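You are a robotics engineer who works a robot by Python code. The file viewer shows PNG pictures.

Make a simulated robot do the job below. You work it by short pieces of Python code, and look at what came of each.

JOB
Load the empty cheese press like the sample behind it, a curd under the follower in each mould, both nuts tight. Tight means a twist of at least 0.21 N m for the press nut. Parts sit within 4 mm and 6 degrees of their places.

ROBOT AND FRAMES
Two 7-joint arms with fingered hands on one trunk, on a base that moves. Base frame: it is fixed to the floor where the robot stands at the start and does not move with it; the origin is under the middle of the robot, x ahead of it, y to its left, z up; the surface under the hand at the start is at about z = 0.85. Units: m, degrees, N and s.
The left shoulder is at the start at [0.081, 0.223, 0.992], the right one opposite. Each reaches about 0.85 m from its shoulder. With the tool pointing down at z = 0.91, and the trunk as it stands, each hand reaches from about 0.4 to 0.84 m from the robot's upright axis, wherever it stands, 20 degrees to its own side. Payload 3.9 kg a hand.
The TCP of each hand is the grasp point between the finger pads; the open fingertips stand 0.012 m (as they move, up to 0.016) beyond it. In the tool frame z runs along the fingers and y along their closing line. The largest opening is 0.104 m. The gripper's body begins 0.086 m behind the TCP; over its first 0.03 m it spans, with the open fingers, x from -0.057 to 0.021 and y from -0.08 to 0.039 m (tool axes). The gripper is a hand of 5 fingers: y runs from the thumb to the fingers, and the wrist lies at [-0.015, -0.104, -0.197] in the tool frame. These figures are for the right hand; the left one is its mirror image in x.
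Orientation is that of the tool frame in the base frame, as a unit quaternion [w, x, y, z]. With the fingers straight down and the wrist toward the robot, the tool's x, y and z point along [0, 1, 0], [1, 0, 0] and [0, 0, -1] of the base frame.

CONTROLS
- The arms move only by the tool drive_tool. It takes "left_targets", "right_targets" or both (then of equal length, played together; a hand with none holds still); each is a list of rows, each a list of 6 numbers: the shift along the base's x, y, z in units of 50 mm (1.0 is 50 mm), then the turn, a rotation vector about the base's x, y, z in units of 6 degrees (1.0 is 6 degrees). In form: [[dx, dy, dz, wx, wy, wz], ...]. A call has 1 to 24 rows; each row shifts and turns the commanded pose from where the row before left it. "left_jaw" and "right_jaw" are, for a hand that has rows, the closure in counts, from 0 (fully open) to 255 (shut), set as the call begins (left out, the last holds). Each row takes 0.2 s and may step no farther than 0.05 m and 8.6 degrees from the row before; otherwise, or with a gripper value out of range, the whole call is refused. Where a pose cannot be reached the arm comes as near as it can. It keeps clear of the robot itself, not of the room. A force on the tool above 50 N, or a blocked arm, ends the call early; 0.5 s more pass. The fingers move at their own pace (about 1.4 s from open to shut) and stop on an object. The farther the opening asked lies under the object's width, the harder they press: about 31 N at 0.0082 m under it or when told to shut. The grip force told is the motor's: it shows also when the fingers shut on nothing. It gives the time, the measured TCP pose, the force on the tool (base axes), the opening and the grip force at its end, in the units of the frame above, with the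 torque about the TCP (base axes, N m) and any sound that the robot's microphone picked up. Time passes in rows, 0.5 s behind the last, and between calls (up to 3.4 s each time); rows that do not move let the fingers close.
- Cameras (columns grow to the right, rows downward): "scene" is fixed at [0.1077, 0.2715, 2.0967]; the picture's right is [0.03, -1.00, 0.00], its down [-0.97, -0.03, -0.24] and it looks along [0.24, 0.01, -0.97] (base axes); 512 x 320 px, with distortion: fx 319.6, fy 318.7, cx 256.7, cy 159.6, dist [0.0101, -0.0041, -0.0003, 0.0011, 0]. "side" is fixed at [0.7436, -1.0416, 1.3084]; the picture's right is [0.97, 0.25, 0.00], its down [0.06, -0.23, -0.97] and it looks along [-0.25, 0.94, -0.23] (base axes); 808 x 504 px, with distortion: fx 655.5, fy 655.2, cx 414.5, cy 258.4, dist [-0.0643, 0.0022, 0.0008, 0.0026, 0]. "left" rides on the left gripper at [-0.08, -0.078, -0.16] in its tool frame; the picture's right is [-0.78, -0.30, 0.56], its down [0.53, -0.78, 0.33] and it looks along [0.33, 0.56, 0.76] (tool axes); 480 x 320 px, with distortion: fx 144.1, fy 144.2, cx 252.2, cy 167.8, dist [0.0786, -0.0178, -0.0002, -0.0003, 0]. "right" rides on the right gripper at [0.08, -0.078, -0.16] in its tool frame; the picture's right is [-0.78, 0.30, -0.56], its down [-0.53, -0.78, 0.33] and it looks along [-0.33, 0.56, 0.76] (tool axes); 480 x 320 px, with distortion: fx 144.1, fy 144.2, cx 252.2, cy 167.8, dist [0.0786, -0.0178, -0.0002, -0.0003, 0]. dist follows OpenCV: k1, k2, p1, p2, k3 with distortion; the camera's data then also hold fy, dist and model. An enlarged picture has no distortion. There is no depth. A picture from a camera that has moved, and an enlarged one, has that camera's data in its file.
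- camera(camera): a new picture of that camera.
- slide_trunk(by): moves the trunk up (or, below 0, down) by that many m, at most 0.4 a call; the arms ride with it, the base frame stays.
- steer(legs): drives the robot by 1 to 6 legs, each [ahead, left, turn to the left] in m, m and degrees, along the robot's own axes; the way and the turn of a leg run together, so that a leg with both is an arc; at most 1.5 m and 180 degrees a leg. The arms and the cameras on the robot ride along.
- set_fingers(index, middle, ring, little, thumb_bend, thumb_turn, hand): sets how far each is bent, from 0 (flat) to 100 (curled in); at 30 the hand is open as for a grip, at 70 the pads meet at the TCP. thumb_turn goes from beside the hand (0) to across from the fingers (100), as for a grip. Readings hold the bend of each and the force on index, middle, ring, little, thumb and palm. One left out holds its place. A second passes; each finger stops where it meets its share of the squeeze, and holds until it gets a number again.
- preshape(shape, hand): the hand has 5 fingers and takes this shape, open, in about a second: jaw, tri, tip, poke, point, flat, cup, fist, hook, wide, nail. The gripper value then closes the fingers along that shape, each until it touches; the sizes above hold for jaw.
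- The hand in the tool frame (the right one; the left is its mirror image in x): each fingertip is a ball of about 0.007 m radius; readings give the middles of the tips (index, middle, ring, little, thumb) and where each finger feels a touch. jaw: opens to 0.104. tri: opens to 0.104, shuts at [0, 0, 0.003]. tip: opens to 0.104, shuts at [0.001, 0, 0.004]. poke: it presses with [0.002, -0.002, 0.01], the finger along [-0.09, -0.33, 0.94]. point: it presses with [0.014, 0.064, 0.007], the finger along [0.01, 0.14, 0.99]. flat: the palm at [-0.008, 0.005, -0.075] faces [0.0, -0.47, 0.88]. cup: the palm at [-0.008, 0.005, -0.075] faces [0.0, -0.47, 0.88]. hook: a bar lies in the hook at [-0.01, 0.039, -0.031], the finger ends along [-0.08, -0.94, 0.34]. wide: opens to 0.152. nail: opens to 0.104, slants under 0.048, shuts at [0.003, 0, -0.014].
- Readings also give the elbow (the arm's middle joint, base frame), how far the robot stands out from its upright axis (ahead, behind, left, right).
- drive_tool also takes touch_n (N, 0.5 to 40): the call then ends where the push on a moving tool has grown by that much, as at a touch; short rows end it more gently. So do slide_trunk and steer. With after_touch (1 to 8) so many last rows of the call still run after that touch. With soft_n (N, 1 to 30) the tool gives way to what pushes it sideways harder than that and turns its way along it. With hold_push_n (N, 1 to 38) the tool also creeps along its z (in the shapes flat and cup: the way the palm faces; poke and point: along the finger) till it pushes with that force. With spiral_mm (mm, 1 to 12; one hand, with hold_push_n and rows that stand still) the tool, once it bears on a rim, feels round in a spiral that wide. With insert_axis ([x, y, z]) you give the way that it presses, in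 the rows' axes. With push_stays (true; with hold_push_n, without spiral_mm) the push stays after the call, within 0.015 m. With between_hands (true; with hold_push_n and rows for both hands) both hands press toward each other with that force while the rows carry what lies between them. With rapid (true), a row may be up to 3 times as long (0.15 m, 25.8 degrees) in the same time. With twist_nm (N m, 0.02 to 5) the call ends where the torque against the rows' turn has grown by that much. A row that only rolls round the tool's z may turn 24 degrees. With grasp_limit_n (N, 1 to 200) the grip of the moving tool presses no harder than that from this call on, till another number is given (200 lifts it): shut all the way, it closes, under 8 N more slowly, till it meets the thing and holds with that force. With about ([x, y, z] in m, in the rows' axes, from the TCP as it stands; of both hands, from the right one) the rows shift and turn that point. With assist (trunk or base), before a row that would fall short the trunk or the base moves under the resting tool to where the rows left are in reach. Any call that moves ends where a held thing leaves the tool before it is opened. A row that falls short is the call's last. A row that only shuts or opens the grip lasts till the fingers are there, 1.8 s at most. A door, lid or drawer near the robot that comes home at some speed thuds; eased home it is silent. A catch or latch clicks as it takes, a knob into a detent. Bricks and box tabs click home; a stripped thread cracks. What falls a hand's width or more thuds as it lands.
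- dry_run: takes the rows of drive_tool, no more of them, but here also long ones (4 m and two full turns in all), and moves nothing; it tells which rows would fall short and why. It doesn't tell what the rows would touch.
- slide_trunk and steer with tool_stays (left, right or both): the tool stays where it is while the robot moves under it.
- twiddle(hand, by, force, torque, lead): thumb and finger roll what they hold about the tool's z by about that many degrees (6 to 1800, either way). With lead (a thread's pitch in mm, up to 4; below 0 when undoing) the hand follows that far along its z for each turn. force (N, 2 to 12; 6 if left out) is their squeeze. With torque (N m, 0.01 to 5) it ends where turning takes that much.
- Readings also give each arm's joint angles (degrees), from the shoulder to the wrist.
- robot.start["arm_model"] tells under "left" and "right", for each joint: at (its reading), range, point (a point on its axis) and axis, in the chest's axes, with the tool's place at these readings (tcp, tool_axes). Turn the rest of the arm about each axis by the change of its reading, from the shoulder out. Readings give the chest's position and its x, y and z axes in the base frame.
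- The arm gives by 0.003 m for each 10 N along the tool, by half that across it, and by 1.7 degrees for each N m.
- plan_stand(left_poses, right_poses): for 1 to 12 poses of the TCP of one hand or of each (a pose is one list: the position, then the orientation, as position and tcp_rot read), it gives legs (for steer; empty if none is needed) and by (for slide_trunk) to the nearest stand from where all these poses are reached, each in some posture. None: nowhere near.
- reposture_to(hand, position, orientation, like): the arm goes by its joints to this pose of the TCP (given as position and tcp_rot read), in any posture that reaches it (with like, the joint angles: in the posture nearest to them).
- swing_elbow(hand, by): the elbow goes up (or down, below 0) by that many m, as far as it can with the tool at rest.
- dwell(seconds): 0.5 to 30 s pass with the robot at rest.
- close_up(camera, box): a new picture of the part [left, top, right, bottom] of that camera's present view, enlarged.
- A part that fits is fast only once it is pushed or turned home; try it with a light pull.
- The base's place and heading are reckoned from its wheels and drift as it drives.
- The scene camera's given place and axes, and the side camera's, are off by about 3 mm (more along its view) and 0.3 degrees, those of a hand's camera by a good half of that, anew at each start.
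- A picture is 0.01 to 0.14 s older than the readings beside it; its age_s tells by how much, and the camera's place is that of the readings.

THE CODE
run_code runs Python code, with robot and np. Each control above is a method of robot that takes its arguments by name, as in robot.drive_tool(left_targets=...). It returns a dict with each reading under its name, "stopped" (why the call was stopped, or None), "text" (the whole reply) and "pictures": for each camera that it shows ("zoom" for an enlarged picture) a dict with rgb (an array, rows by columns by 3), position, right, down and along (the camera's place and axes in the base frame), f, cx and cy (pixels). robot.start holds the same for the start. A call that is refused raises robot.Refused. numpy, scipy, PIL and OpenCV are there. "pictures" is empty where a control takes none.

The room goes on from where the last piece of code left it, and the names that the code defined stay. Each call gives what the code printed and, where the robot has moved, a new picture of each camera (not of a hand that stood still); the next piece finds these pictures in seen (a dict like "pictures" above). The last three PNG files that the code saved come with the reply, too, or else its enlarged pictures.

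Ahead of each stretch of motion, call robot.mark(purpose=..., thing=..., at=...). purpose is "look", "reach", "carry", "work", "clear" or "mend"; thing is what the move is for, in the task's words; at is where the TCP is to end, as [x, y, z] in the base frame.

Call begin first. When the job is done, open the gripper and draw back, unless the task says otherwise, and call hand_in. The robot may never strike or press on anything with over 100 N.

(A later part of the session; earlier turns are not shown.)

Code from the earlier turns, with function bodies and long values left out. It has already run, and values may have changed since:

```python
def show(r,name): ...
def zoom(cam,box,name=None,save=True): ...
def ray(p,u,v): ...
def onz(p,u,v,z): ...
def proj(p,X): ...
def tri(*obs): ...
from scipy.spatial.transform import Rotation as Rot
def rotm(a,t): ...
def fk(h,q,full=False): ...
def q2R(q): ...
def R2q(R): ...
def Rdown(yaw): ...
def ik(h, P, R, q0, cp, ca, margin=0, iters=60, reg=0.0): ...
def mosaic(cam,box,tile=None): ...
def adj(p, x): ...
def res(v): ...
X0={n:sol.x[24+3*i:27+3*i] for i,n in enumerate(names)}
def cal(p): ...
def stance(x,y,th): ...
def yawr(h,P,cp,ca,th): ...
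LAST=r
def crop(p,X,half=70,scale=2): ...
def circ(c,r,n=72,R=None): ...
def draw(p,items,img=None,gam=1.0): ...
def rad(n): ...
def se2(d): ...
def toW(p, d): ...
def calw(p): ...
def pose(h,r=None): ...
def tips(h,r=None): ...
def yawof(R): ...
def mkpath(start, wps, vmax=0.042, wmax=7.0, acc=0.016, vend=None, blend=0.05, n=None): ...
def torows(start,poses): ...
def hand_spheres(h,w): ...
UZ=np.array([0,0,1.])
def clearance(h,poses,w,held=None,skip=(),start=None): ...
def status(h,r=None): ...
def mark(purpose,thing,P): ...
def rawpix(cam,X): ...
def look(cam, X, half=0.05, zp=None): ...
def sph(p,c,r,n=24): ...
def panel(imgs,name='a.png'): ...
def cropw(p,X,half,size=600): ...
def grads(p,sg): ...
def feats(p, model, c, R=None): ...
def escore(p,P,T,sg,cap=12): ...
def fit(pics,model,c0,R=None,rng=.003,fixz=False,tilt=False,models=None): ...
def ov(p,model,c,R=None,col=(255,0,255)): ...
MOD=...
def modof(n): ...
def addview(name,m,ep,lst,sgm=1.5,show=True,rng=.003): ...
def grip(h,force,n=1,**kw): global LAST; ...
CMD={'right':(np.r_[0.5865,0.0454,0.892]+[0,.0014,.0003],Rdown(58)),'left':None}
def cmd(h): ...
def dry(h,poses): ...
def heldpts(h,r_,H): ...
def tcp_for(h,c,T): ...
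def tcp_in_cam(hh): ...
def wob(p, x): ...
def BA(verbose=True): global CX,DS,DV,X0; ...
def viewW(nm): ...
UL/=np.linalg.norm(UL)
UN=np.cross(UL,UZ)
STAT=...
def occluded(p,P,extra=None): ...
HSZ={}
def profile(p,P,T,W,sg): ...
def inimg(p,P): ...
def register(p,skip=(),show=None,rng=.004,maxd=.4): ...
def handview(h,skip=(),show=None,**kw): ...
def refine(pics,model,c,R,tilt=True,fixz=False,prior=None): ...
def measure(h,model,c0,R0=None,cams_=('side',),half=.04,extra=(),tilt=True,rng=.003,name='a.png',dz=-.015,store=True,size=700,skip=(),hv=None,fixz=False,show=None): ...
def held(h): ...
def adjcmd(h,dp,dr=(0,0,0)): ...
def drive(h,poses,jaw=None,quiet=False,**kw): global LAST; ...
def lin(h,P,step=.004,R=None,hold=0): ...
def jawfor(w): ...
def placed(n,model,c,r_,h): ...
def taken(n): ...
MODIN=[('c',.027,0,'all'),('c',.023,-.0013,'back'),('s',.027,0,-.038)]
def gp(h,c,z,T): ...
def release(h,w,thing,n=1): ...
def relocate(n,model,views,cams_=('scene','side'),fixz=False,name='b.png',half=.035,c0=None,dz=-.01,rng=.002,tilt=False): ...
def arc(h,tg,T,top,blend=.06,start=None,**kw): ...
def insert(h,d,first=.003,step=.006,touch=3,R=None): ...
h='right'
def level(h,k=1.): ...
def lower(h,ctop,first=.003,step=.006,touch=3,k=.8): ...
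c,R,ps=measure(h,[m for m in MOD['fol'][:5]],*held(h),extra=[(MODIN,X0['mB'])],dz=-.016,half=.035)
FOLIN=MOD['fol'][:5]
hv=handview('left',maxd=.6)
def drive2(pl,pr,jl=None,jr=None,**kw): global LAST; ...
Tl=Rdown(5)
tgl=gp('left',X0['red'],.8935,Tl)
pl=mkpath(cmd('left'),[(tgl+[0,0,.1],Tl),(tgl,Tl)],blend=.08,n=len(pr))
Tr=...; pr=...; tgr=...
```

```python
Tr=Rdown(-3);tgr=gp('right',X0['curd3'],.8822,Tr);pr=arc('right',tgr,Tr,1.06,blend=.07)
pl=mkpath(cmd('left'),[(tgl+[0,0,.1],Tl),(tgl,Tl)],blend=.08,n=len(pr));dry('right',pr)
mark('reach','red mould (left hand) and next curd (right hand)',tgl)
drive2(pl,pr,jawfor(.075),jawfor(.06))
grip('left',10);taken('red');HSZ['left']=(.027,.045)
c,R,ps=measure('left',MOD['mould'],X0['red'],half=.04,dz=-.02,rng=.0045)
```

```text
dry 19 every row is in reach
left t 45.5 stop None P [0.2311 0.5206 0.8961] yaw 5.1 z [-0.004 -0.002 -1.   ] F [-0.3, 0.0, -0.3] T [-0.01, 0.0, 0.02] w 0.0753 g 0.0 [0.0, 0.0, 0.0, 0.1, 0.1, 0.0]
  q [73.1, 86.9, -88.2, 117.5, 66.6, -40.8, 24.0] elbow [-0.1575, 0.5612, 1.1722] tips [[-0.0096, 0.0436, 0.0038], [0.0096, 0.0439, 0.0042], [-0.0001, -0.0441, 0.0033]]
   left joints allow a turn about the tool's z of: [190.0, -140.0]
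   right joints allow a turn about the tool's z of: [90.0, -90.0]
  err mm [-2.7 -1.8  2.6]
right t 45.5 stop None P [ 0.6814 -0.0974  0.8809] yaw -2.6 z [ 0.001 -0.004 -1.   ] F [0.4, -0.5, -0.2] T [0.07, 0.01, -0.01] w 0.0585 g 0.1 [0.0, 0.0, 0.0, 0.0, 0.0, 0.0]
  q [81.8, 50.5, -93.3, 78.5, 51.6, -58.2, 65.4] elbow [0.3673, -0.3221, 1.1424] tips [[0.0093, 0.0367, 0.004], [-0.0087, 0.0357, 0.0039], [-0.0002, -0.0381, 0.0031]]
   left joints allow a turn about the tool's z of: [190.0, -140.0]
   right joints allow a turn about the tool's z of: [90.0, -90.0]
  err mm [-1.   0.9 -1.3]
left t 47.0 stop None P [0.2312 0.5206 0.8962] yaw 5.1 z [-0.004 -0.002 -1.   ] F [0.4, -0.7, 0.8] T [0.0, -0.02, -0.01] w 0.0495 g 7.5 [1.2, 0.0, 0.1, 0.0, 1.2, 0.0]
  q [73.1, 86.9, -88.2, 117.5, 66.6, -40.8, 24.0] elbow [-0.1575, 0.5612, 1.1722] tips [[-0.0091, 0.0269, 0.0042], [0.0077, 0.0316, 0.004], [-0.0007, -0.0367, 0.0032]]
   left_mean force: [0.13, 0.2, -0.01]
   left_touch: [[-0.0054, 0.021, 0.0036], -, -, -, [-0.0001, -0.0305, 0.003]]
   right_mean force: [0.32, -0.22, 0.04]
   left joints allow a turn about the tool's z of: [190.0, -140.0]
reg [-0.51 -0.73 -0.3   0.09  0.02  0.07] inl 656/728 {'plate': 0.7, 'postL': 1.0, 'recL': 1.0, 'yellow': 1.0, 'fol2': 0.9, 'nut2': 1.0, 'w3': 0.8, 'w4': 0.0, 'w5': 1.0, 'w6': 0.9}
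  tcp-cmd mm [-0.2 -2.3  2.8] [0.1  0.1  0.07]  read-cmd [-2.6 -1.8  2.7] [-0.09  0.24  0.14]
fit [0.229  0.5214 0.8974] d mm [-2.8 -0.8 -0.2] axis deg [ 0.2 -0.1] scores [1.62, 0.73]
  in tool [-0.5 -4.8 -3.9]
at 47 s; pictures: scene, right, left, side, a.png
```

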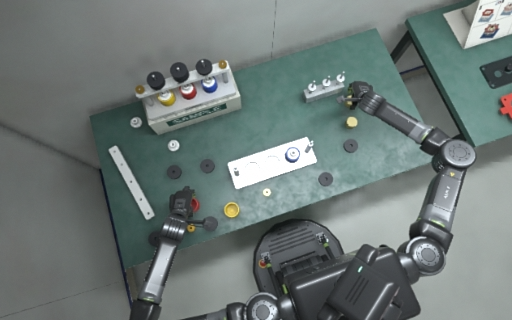

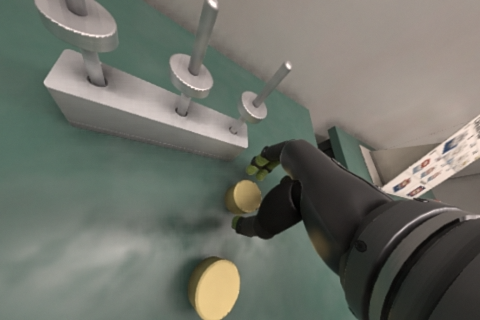

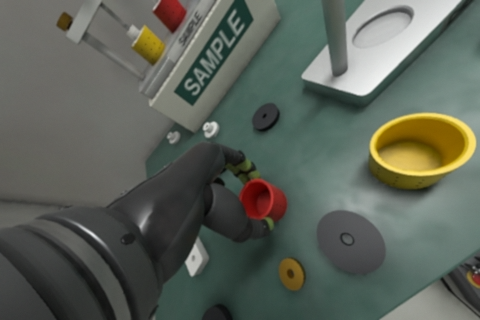

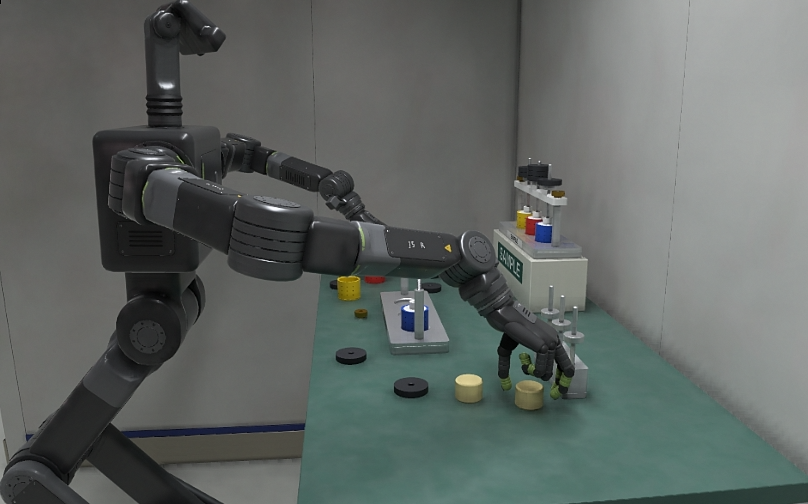

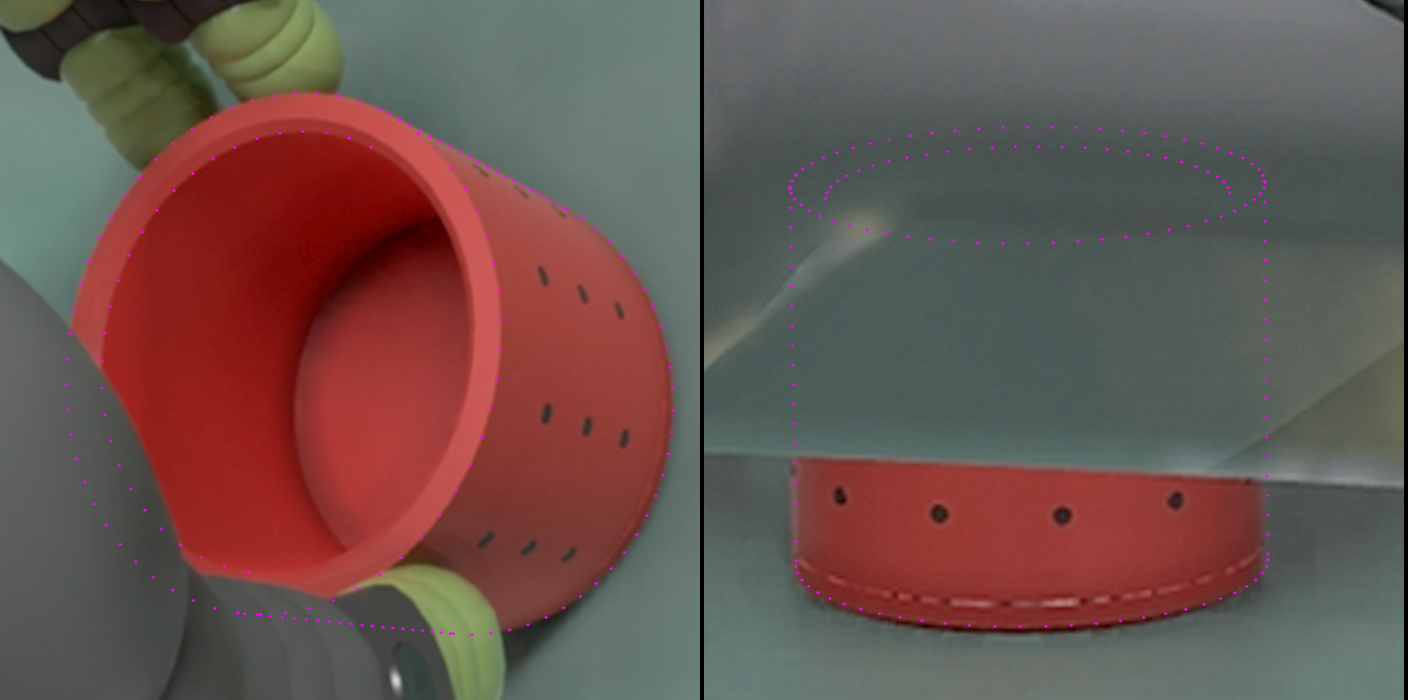

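```python
LAST=robot.dwell(seconds=0.5);status('left')
adjcmd('left',(-.8,-2.1,2.7))
h='left';c,R,ps=measure(h,MOD['mould'],c,half=.04,dz=-.02,cams_=())
T=Rdown(-8);tg=tcp_for(h,X0['recM']+[0,0,.045+.005],T)
pp=arc(h,tg,T,1.075,blend=.07);print(clearance(h,pp,.034,heldpts(h,.027,.045),skip=('table',)));dry(h,pp)
```

```text
left t 47.5 stop None P [0.2312 0.5207 0.8961] yaw 5.1 z [-0.004 -0.002 -1.   ] F [0.5, 0.2, 0.4] T [0.01, 0.0, 0.0] w 0.0467 g 10.2 [4.2, 5.3, 0.0, 0.0, 9.7, 0.0]
  q [73.1, 86.9, -88.2, 117.5, 66.6, -40.8, 24.0] elbow [-0.1575, 0.5612, 1.1722] tips [[-0.0084, 0.0284, 0.0042], [0.009, 0.0286, 0.0033], [-0.0019, -0.0336, 0.0027]]
   left_mean force: [-0.05, 0.41, 0.08]
   left_touch: [[-0.0061, 0.0239, 0.0038], [0.0069, 0.0245, 0.0037], -, -, [-0.0011, -0.0279, 0.0038]]
   right_mean force: [-0.04, 0.29, 0.05]
reg [-0.55 -0.7  -0.26  0.09  0.04  0.07] inl 622/721 {'plate': 0.8, 'postL': 1.0, 'recL': 1.0, 'yellow': 1.0, 'fol2': 0.9, 'nut2': 0.9, 'w3': 0.8, 'w4': 0.1, 'w5': 1.0, 'w6': 0.6}
  tcp-cmd mm [ 0.5 -0.1 -0.1] [0.09 0.12 0.07]  read-cmd [-1.8  0.4 -0.1] [-0.09  0.24  0.14]
fit [0.2302 0.5217 0.8978] d mm [1.2 0.3 0.4] axis deg [0.5 0.5] scores [1.62]
  in tool [ 1.6 -2.6 -1.6]
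[('base', (0.0047, 17, 69)), ('blue', (0.0267, 17, 5)), ('postL', (0.0341, 9, 69)), ('folB', (0.0421, 17, 6))]
dry 19 every row is in reach
at 48 s; pictures: scene, side, a.png
```

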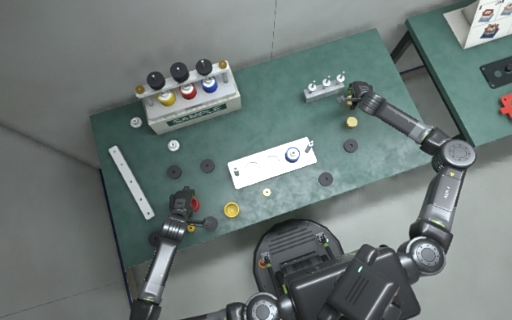

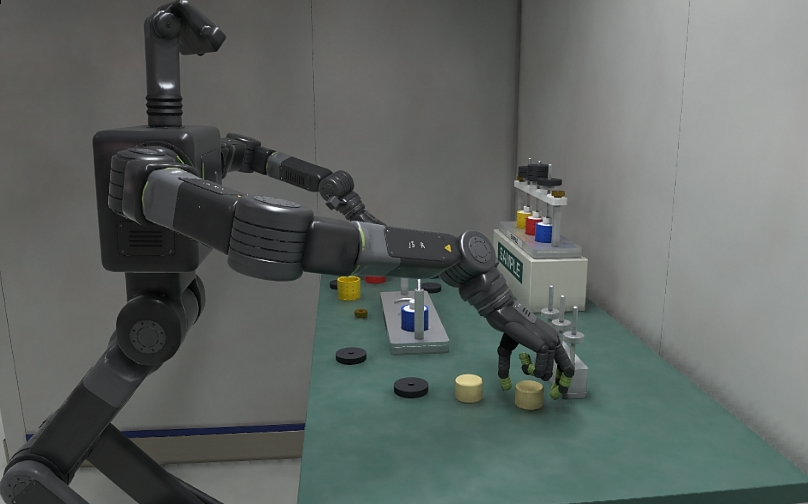

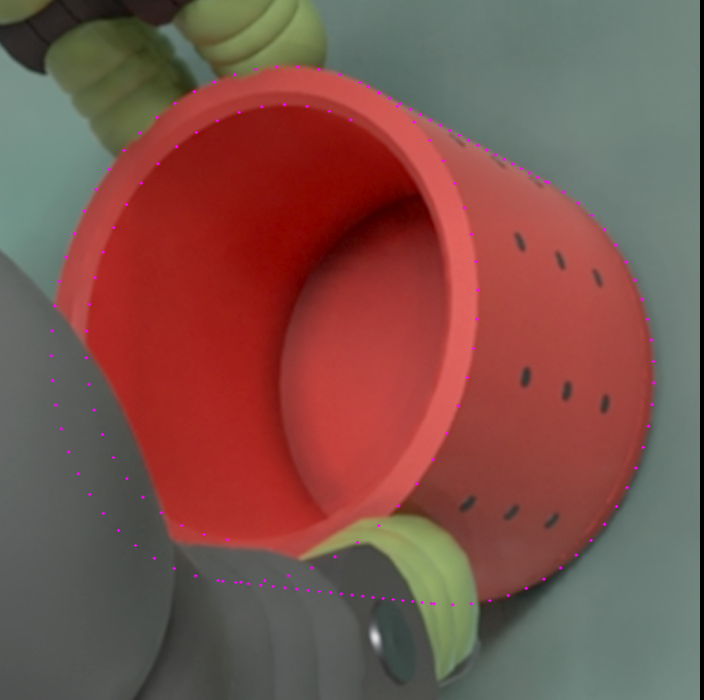

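```python
def grip(h,force,n=3,**kw):
    global LAST
    LAST=robot.drive_tool(**{h+'_targets':[[0.]*6]*n,h+'_jaw':255},grasp_limit_n=force,**kw);status(h);return LAST
mark('carry','red mould into the middle recess',tg-[0,0,.011]);drive(h,pp)
c,R,ps=measure(h,MOD['mould'],*held(h),extra=[(MOD['rec'],X0['recM'])],dz=-.028,half=.045,rng=.004)
print('bottom - recess mm',((c-R[:,2]*.045-X0['recM'])*1000).round(1))
```

```text
left t 52.4 stop None P [0.4098 0.2166 0.9218] yaw -8.0 z [ 0.002  0.001 -1.   ] F [0.2, -0.9, -0.5] T [0.01, 0.02, -0.02] w 0.0455 g 10.3 [4.3, 5.3, 0.0, 0.1, 9.4, 0.1]
  q [81.7, 32.0, -90.5, 110.3, 49.4, -65.0, 57.3] elbow [0.1325, 0.4901, 1.1387] tips [[-0.0085, 0.0267, 0.0039], [0.009, 0.0286, 0.0033], [0.0003, -0.0338, 0.0032]]
   left_touch: [[-0.0062, 0.0223, 0.0036], [0.0079, 0.0235, 0.0036], -, -, [-0.0014, -0.0284, 0.004]]
   left joints allow a turn about the tool's z of: [200.0, -130.0]
  err mm [ 0.9 -0.3 -0.7]
reg [ 1.48 -0.14 -3.   -0.03  0.04  0.05] inl 711/837 {'plate': 0.9, 'postL': 0.9, 'postR': 0.8, 'recL': 0.9, 'nut1': 0.9, 'w1': 0.9, 'w2': 0.8, 'w3': 0.3, 'pl1': 0.9, 'blue': 1.0, 'folB': 0.8}
  tcp-cmd mm [ 2.4 -0.4 -0.3] [ 0.15 -0.27  0.07]  read-cmd [ 0.9 -0.3 -0.7] [ 0.08 -0.09  0.01]
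fit [0.4079 0.2189 0.9237] d mm [ 1.3  0.  -0.3] axis deg [-0.6  0.4] scores [1.55, 1.26]
  in tool [ 1.9 -1.3 -1.2]
bottom - recess mm [ 1.8 -0.3  4.7]
at 52 s; pictures: scene, left, side, a.png
```

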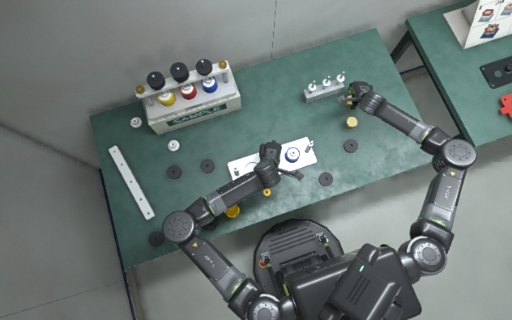

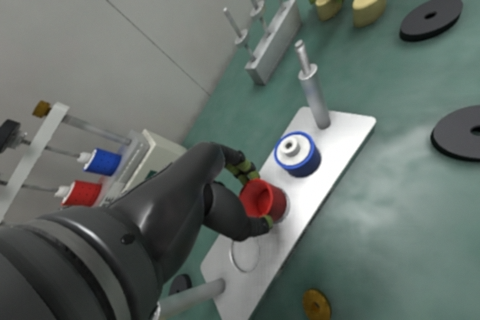

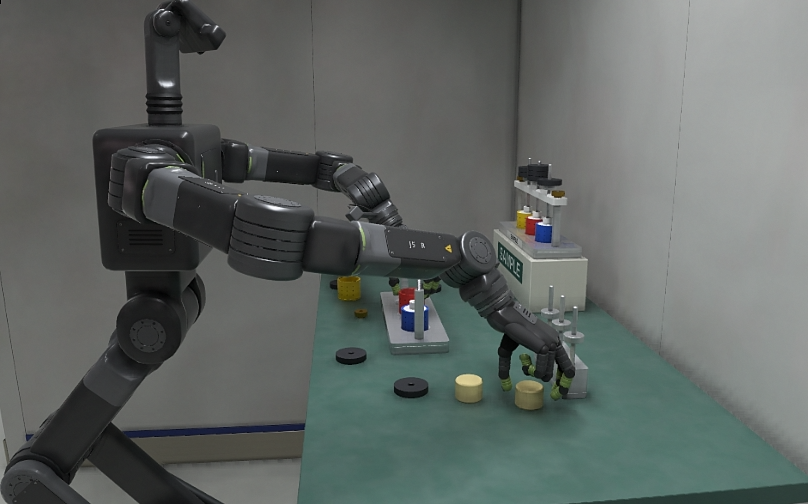

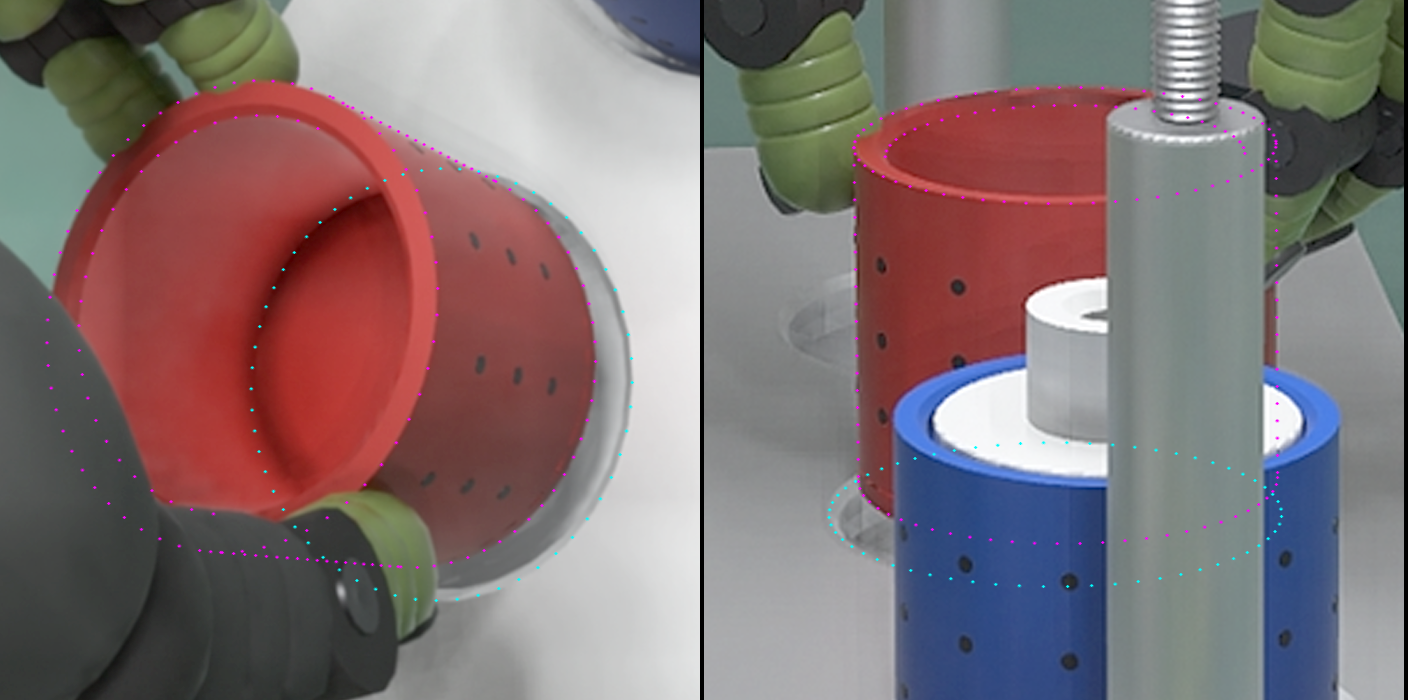

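```python
lower(h,X0['recM']+[0,0,.0385],touch=3,step=.004)
c,R,ps=measure(h,MODIN,*held(h),dz=-.028,half=.045)
print('top - recess mm',((c-X0['recM'])*1000).round(1))
```

```text
left t 53.5 stop None P [0.4081 0.2161 0.9111] yaw -8.1 z [-0.01   0.002 -1.   ] F [-0.2, -0.9, 1.5] T [-0.01, -0.02, -0.01] w 0.0455 g 10.0 [4.3, 5.4, 0.0, 0.0, 9.6, 0.1]
  q [80.6, 31.9, -91.0, 109.8, 48.7, -64.4, 57.3] elbow [0.1294, 0.4927, 1.131] tips [[-0.0085, 0.0267, 0.0039], [0.009, 0.0286, 0.0033], [0.0003, -0.0338, 0.0032]]
   left_touch: [[-0.0057, 0.0235, 0.0042], [0.0079, 0.0242, 0.0024], -, -, [-0.0013, -0.0293, 0.0033]]
   left joints allow a turn about the tool's z of: [200.0, -130.0]
  err mm [ 0.5 -0.8 -0.2]
reg [ 0.63 -0.75 -0.65  0.04 -0.01  0.04] inl 662/791 {'plate': 0.8, 'postL': 0.9, 'postR': 0.8, 'recL': 0.9, 'nut1': 1.0, 'w1': 1.0, 'w2': 0.7, 'w3': 0.2, 'pl1': 0.8, 'blue': 1.0, 'folB': 0.8}
  tcp-cmd mm [ 2.2 -0.3  0.4] [-0.22 -0.16 -0.  ]  read-cmd [ 0.5 -0.8 -0.2] [-0.21  0.12 -0.07]
fit [0.4065 0.2191 0.9135] d mm [-0.1  0.2  0.9] axis deg [-0.1 -0.2] scores [1.39, 1.66]
  in tool [ 2.  -1.4 -2.2]
top - recess mm [-0.1  0.2 39.4]
at 54 s; pictures: scene, left, side, a.png
```

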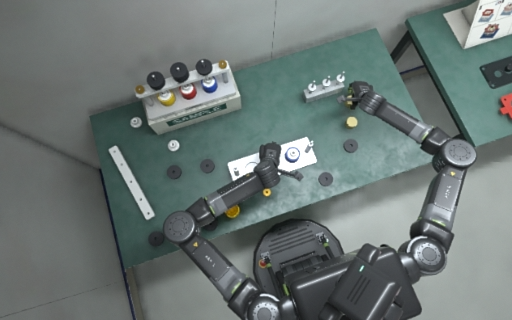

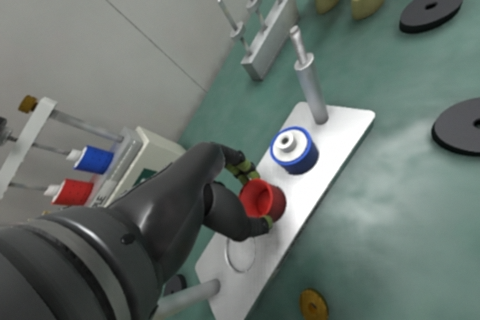

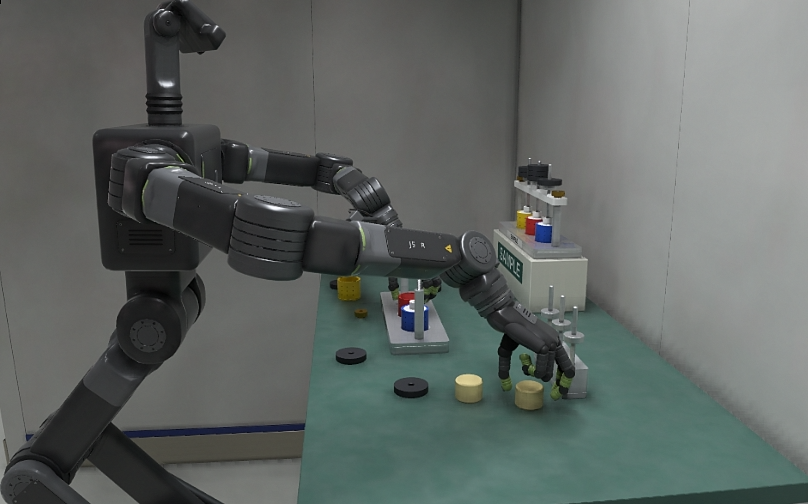

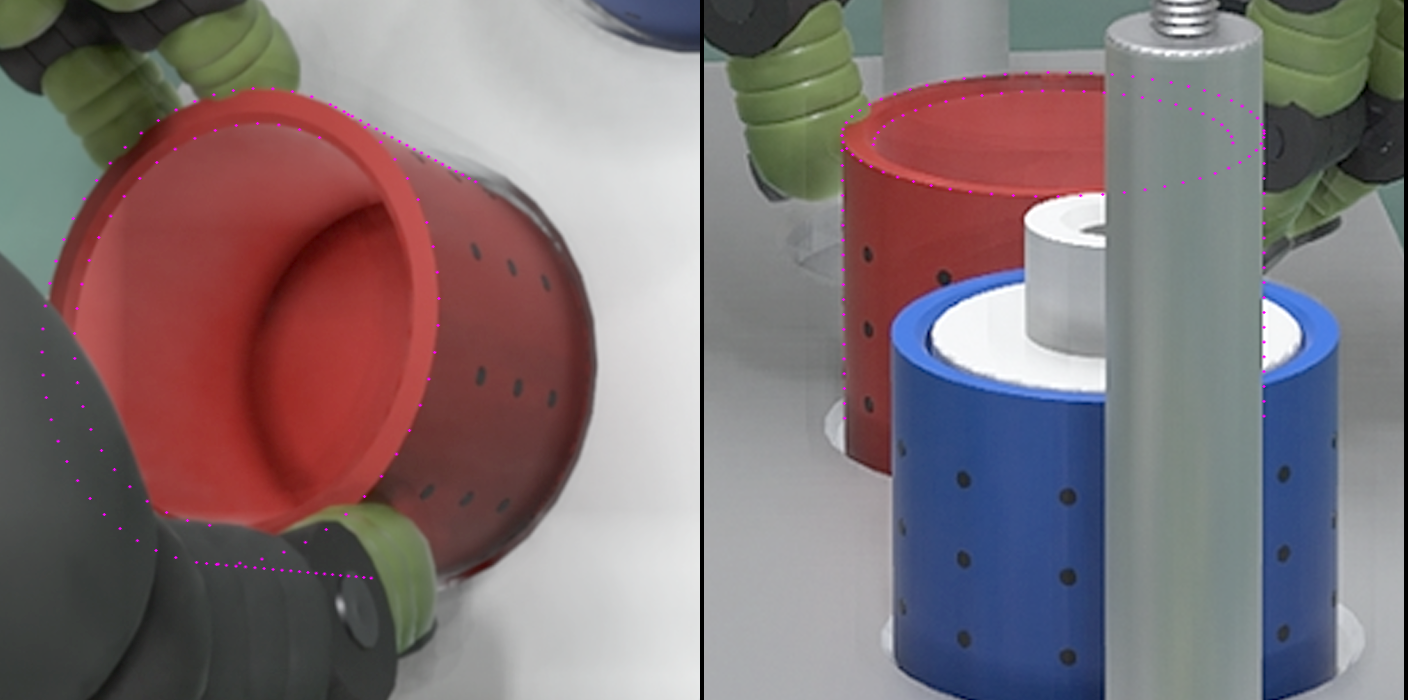

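```python
X0['mR']=c.copy();placed('red',MODIN,c,.027,'left');del STAT['recM']
adjcmd('left',(1.,-.2,0))
T=Rdown(-20);tg=gp(h,X0['yellow'],.8935,T)
for top in(.965,1.05):
    pp=arc(h,tg,T,top,blend=.05);print(clearance(h,pp,.045,skip=('red','yellow')))
P,T0=cmd(h);via=P-0.09*UN+0.03*UL
pp=mkpath((P,T0),[(np.r_[P[:2],.96],T0),(np.r_[via[:2],.965],None),(np.r_[tg[:2],.96],T),(tg,T)],blend=.04);print(clearance(h,pp,.045,skip=('red','yellow')));dry(h,pp)
print(clearance(h,[(np.r_[X0['recL'][:2],.9095]+T[:,1]*.002,T)]*2,.042,skip=('yellow',)))
```

```text
[('postL', (0.0157, 4, 16)), ('table', (0.027, 10, 0)), ('blue', (0.028, 0, 5)), ('postLsh', (0.0325, 5, 10))]
[('table', (0.027, 14, 0)), ('blue', (0.0278, 0, 5)), ('base', (0.0343, 14, 9)), ('w6', (0.0381, 14, 0))]
[('table', (0.027, 10, 0)), ('blue', (0.0275, 0, 5)), ('base', (0.0343, 10, 9)), ('w6', (0.0381, 10, 0))]
dry 12 every row is in reach
[('postL', (0.0087, 0, 22)), ('red', (0.018, 0, 6)), ('postLsh', (0.0185, 0, 3)), ('base', (0.0215, 0, 0))]
at 54 s; pictures: scene, side
```

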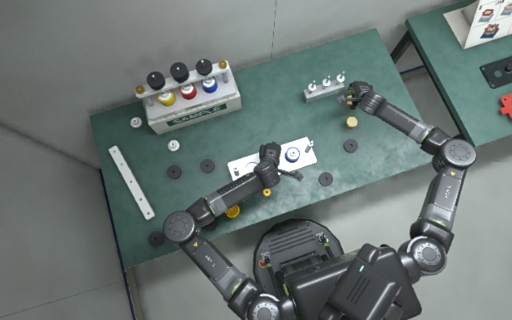

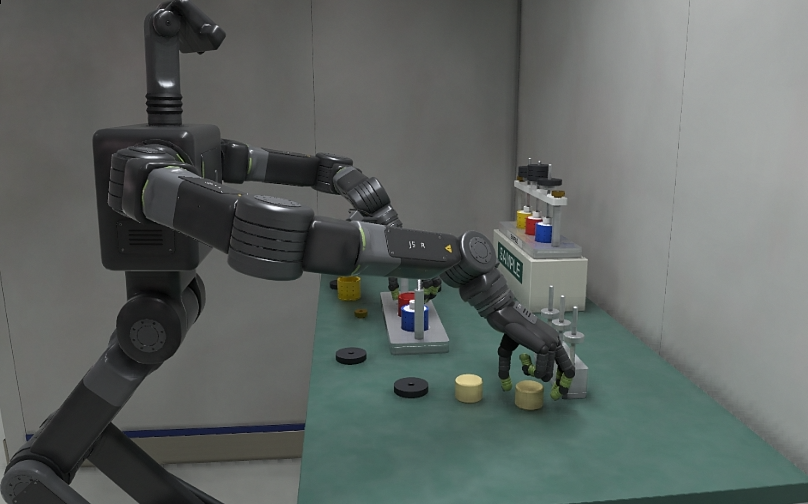

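```python
release(h,.07,'red mould')
mark('reach','yellow mould',tg);drive(h,pp);grip(h,10);taken('yellow');HSZ[h]=(.027,.045)
c,R,ps=measure(h,MOD['mould'],X0['yellow'],half=.04,dz=-.02,rng=.0045)
T=Rdown(-20);tg=tcp_for(h,X0['recL']+[0,0,.045+.005],T);P=cmd(h)[0];via=X0['recL']-.06*UN-.003*UL
pp=mkpath(cmd(h),[(np.r_[P[:2],.945],None),(np.r_[via[:2],.955],T),(tg+[0,0,.02],T),(tg,T)],blend=.04,vmax=.03)
print(clearance(h,pp,.034,heldpts(h,.027,.045),skip=('table',)));dry(h,pp)
```

```text
opened 0.071 [0.0, 0.1, 0.0, 0.1, 0.0, 0.0] [0.7, 0.2, -0.4] []
left t 58.6 stop None P [0.2146 0.3662 0.8936] yaw -20.1 z [-0.003  0.    -1.   ] F [-0.5, -0.8, 0.1] T [0.01, 0.02, 0.04] w 0.071 g 0.0 [0.1, 0.1, 0.0, 0.0, 0.0, 0.0]
  q [73.9, 80.7, -92.9, 134.3, 60.3, -42.3, 21.5] elbow [-0.1268, 0.567, 1.1628] tips [[-0.0084, 0.0402, 0.0041], [0.0094, 0.0405, 0.0039], [0.0009, -0.0421, 0.0024]]
   left joints allow a turn about the tool's z of: [210.0, -120.0]
  err mm [-1.9  0.4  0.1]
left t 60.5 stop None P [0.2146 0.3664 0.8935] yaw -20.1 z [-0.003  0.    -1.   ] F [0.7, 0.5, -0.2] T [0.02, -0.01, -0.01] w 0.045 g 10.0 [4.5, 5.4, 0.0, 0.0, 9.6, 0.1]
  q [73.9, 80.7, -92.9, 134.3, 60.3, -42.3, 21.5] elbow [-0.1238, 0.5657, 1.163] tips [[-0.0087, 0.0253, 0.0048], [0.0083, 0.027, 0.0038], [-0.0002, -0.0365, 0.0027]]
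   left_mean force: [-0.24, 0.28, -0.12]
   left_touch: [[-0.0065, 0.0213, 0.0042], [0.0077, 0.0226, 0.0039], -, -, [-0.0008, -0.0298, 0.0034]]
   right_mean force: [-0.23, -0.01, 0.2]
   left joints allow a turn about the tool's z of: [210.0, -120.0]
reg [-0.1  -0.87 -0.78  0.02  0.16  0.06] inl 627/690 {'plate': 1.0, 'postL': 0.5, 'recL': 0.9, 'nut1': 1.0, 'w6': 0.9, 'blue': 1.0, 'folB': 1.0, 'red': 1.0}
  tcp-cmd mm [ 0.7 -0.4 -0.3] [ 0.01 -0.04 -0.05]  read-cmd [-1.9  0.6  0. ] [ 0.03  0.16 -0.1 ]
fit [0.2125 0.3671 0.8979] d mm [-2.1  0.6  0.3] axis deg [0.9 0.5] scores [1.68, 1.98]
  in tool [-0.2 -4.2 -4.4]
[('base', (0.0045, 9, 68)), ('postL', (0.0185, 9, 22)), ('postLsh', (0.0201, 9, 3)), ('red', (0.0201, 9, 5))]
dry 11 every row is in reach
at 60 s; pictures: scene, left, side, a.png
```

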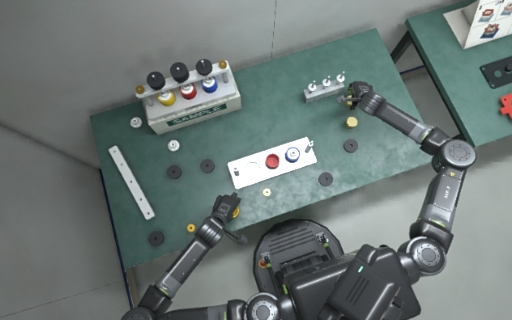

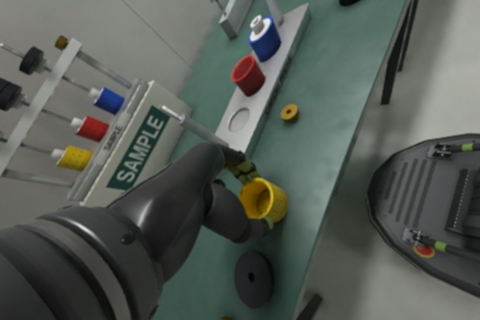

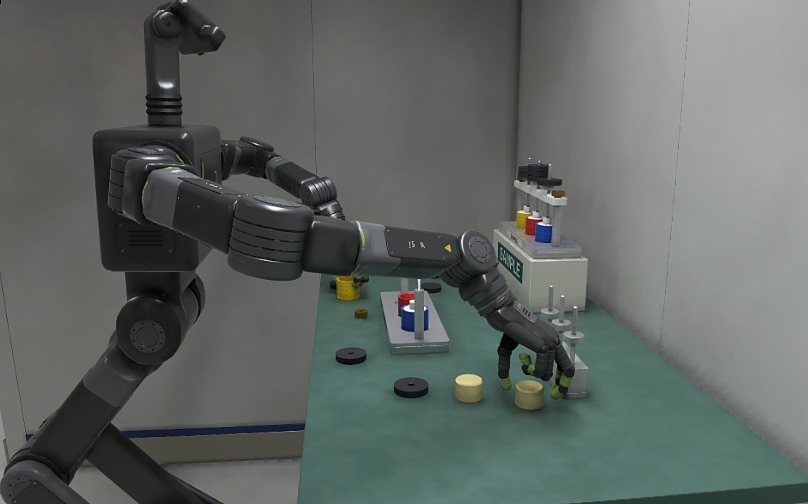

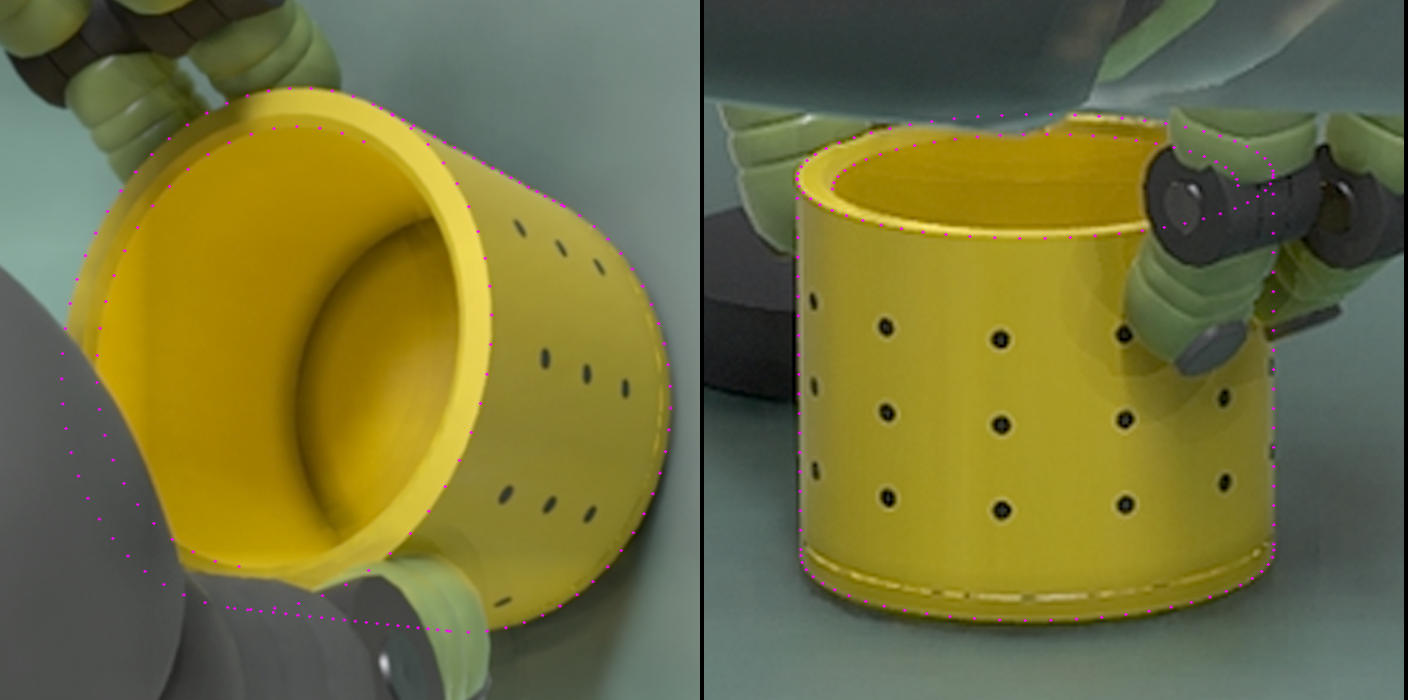

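```python
mark('carry','yellow mould into the left recess',tg-[0,0,.011]);drive(h,pp)
c,R,ps=measure(h,MOD['mould'],*held(h),extra=[(MOD['rec'],X0['recL'])],dz=-.028,half=.045,rng=.004)
print('bottom - recess mm',((c-R[:,2]*.045-X0['recL'])*1000).round(1))
```

```text
left t 63.1 stop None P [0.38   0.2921 0.9185] yaw -20.1 z [-0.004  0.002 -1.   ] F [0.0, -0.3, -0.6] T [0.02, 0.01, 0.01] w 0.0445 g 10.0 [4.4, 5.3, 0.0, 0.1, 9.7, 0.0]
  q [81.7, 47.0, -90.6, 111.6, 62.6, -52.2, 31.0] elbow [0.0601, 0.5388, 1.1462] tips [[-0.0087, 0.0253, 0.0048], [0.0083, 0.027, 0.0038], [-0.0002, -0.0365, 0.0027]]
   left_touch: [[-0.0063, 0.0205, 0.0039], [0.0082, 0.0218, 0.004], -, -, [-0.0001, -0.0304, 0.0028]]
   left joints allow a turn about the tool's z of: [190.0, -140.0]
  err mm [-1.2 -2.1 -1.1]
reg [ 1.43 -0.08  0.01  0.06  0.04  0.02] inl 755/875 {'plate': 0.9, 'postL': 0.8, 'postR': 0.7, 'nut1': 0.9, 'w1': 0.9, 'w3': 0.8, 'blue': 0.9, 'folB': 0.8, 'red': 1.0}
  tcp-cmd mm [ 1.8 -2.1 -1.3] [ 0.08  0.04 -0.04]  read-cmd [-1.2 -2.1 -1.1] [ 0.12  0.23 -0.1 ]
fit [0.378  0.2941 0.9227] d mm [ 0.8 -1.3 -1.3] axis deg [0.3 0.8] scores [1.65, 1.48]
  in tool [-1.1 -3.  -3.1]
bottom - recess mm [ 0.5 -2.   3.7]
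at 63 s; pictures: scene, left, side, a.png
```

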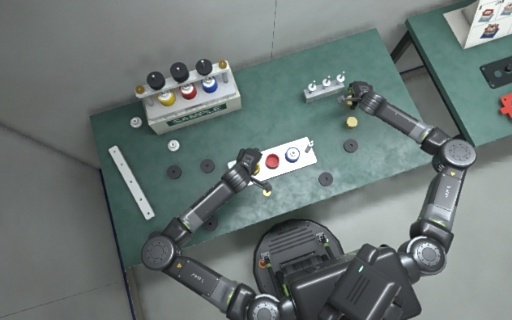

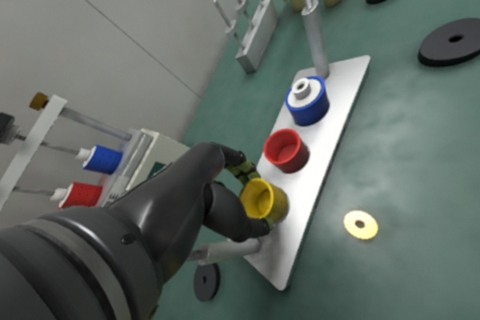

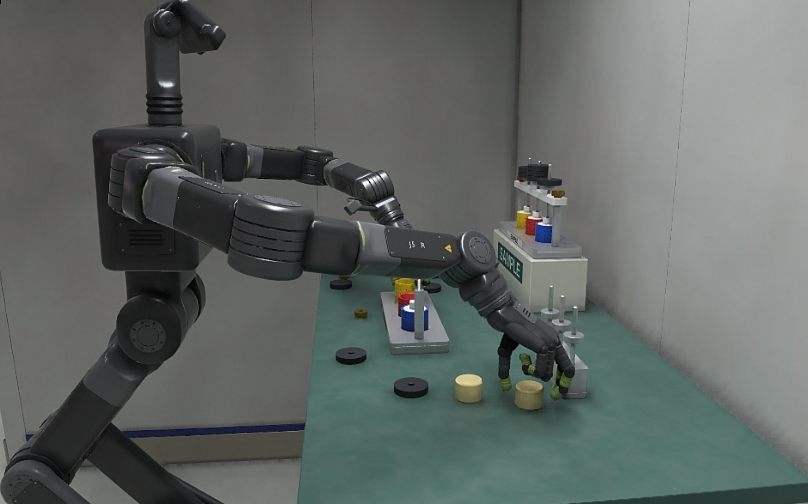

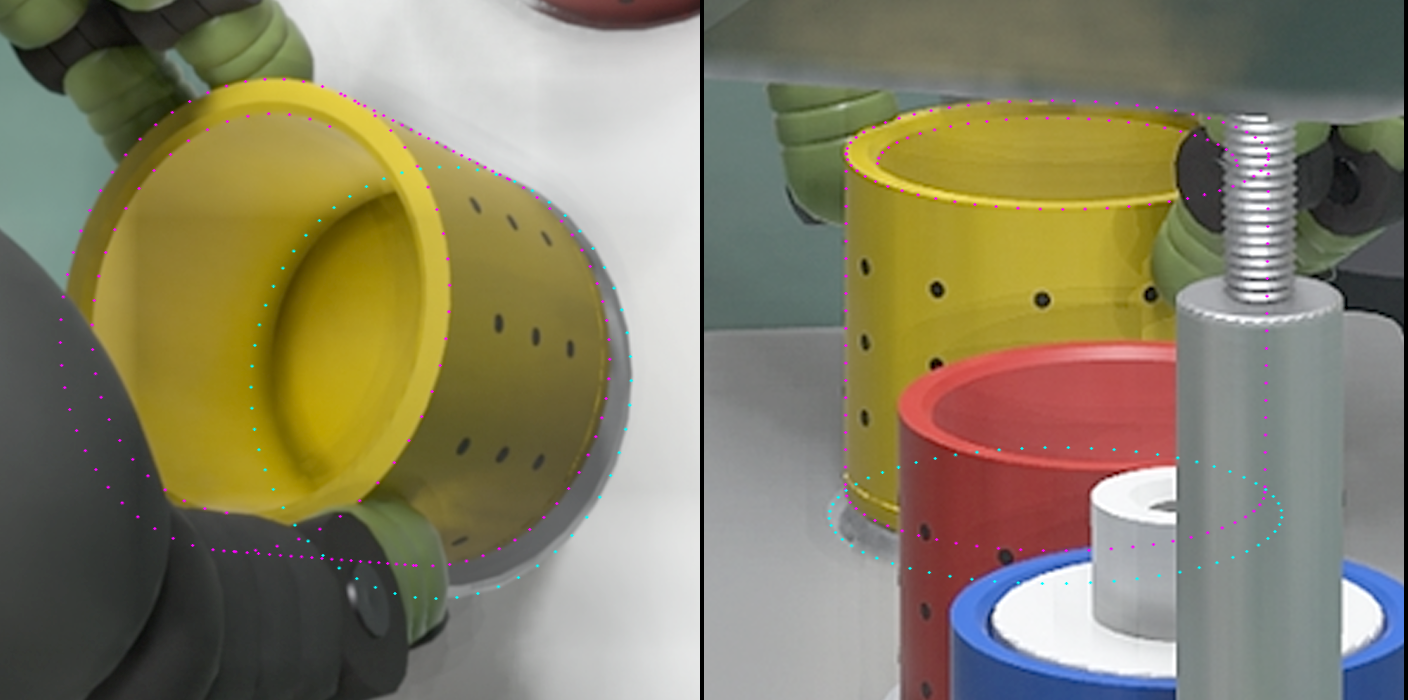

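```python
lower(h,X0['recL']+[0,0,.0385],touch=3,step=.004,first=.002)
c,R,ps=measure(h,MODIN,*held(h),dz=-.028,half=.045)
print('top - recess mm',((c-X0['recL'])*1000).round(1))
```

```text
left t 64.3 stop None P [0.3793 0.2955 0.9091] yaw -20.0 z [ 0.005  0.011 -1.   ] F [-0.7, 0.0, 2.7] T [0.01, 0.0, -0.01] w 0.0443 g 10.2 [4.4, 5.5, 0.0, 0.0, 9.8, 0.0]
  q [80.5, 47.2, -91.0, 111.8, 60.3, -51.4, 31.6] elbow [0.0593, 0.5401, 1.138] tips [[-0.0087, 0.0253, 0.0048], [0.0083, 0.027, 0.0038], [-0.0002, -0.0365, 0.0027]]
   left_touch: [[-0.0073, 0.0222, 0.0038], [0.0079, 0.0218, 0.0042], -, -, [-0.0007, -0.03, 0.0028]]
   left joints allow a turn about the tool's z of: [190.0, -140.0]
  err mm [-1.2 -0.  -0.4]
reg [ 1.51 -0.23 -0.9   0.02  0.05  0.13] inl 720/850 {'plate': 0.9, 'postL': 0.7, 'postR': 0.7, 'nut1': 0.7, 'w1': 0.8, 'w3': 0.9, 'blue': 0.9, 'folB': 0.8, 'red': 1.0}
  tcp-cmd mm [ 1.6 -2.1 -0.6] [-0.1  -0.24 -0.06]  read-cmd [-1.2 -0.  -0.4] [-0.06 -0.01 -0.  ]
fit [0.3771 0.2954 0.9134] d mm [-0.2 -0.   0.9] axis deg [ 0.  -0.2] scores [1.51, 1.65]
  in tool [-1.2 -3.2 -3.9]
top - recess mm [-0.2 -0.  39.4]
at 64 s; pictures: scene, left, side, a.png
```

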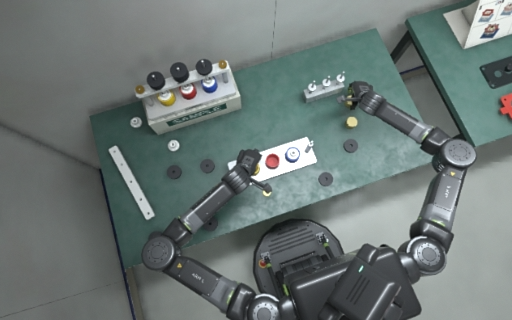

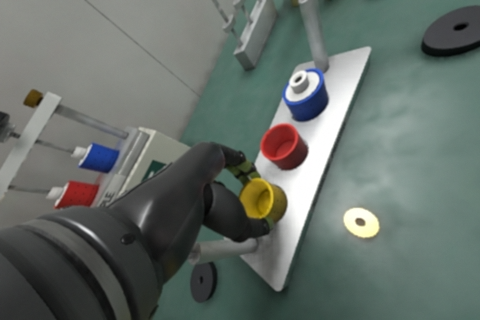

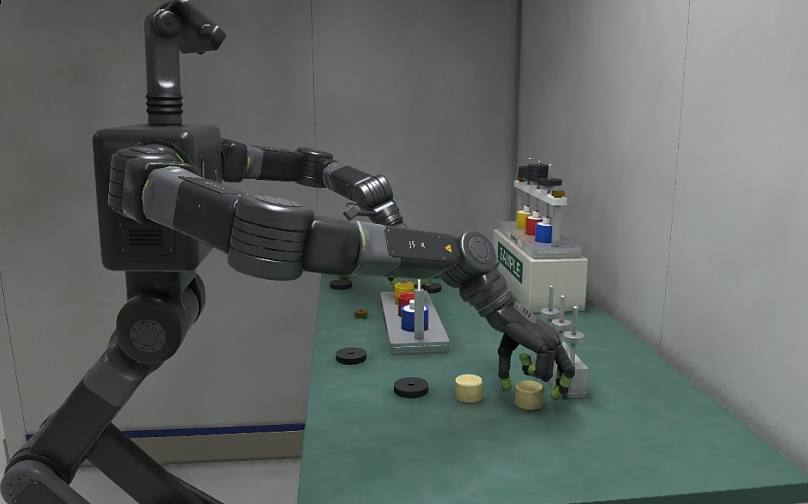

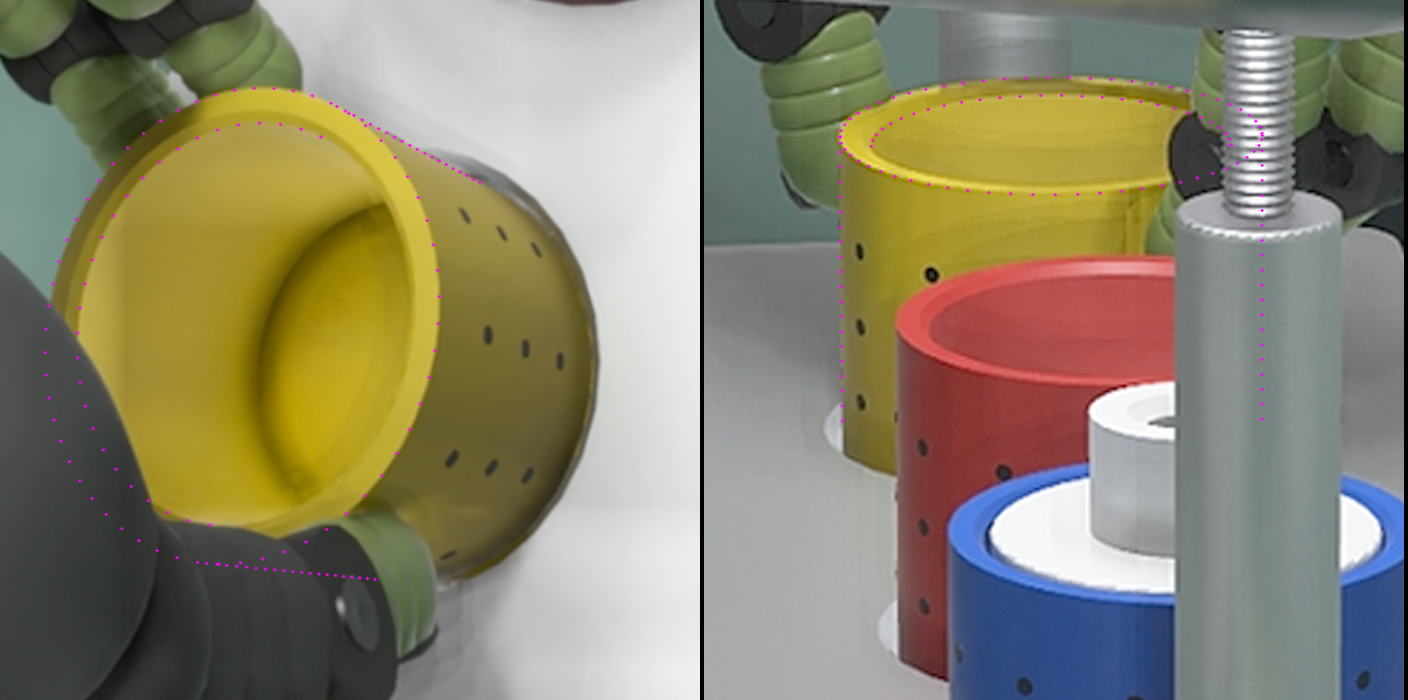

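```python
X0['mY']=c.copy();placed('yellow',MODIN,c,.027,'left');del STAT['recL']
adjcmd('left',(1.0,-1.5,-.5))
for yw in(20,35,50,65):
    T=Rdown(yw);tg=gp(h,X0['fol2'],.8758,T);pp=arc(h,tg,T,1.045,blend=.06);print(yw,clearance(h,pp,.03,skip=('fol2','yellow','table')));dry(h,pp)
```

```text
20 [('sbox', (0.0207, 12, 11)), ('red', (0.022, 0, 5)), ('postLsh', (0.0232, 0, 3)), ('postL', (0.0235, 0, 3))]
dry 18 every row is in reach
35 [('sbox', (0.0199, 16, 7)), ('red', (0.0222, 0, 5)), ('postL', (0.0235, 0, 3)), ('postLsh', (0.0236, 0, 3))]
dry 18 every row is in reach
50 [('sbox', (0.0215, 15, 7)), ('red', (0.0223, 0, 5)), ('postL', (0.0235, 0, 3)), ('postLsh', (0.0237, 0, 3))]
dry 20 every row is in reach
65 [('red', (0.022, 0, 5)), ('postLsh', (0.0231, 0, 3)), ('postL', (0.0235, 0, 3)), ('sbox', (0.0259, 21, 7))]
dry 23 every row is in reach
at 64 s; pictures: scene, side
```

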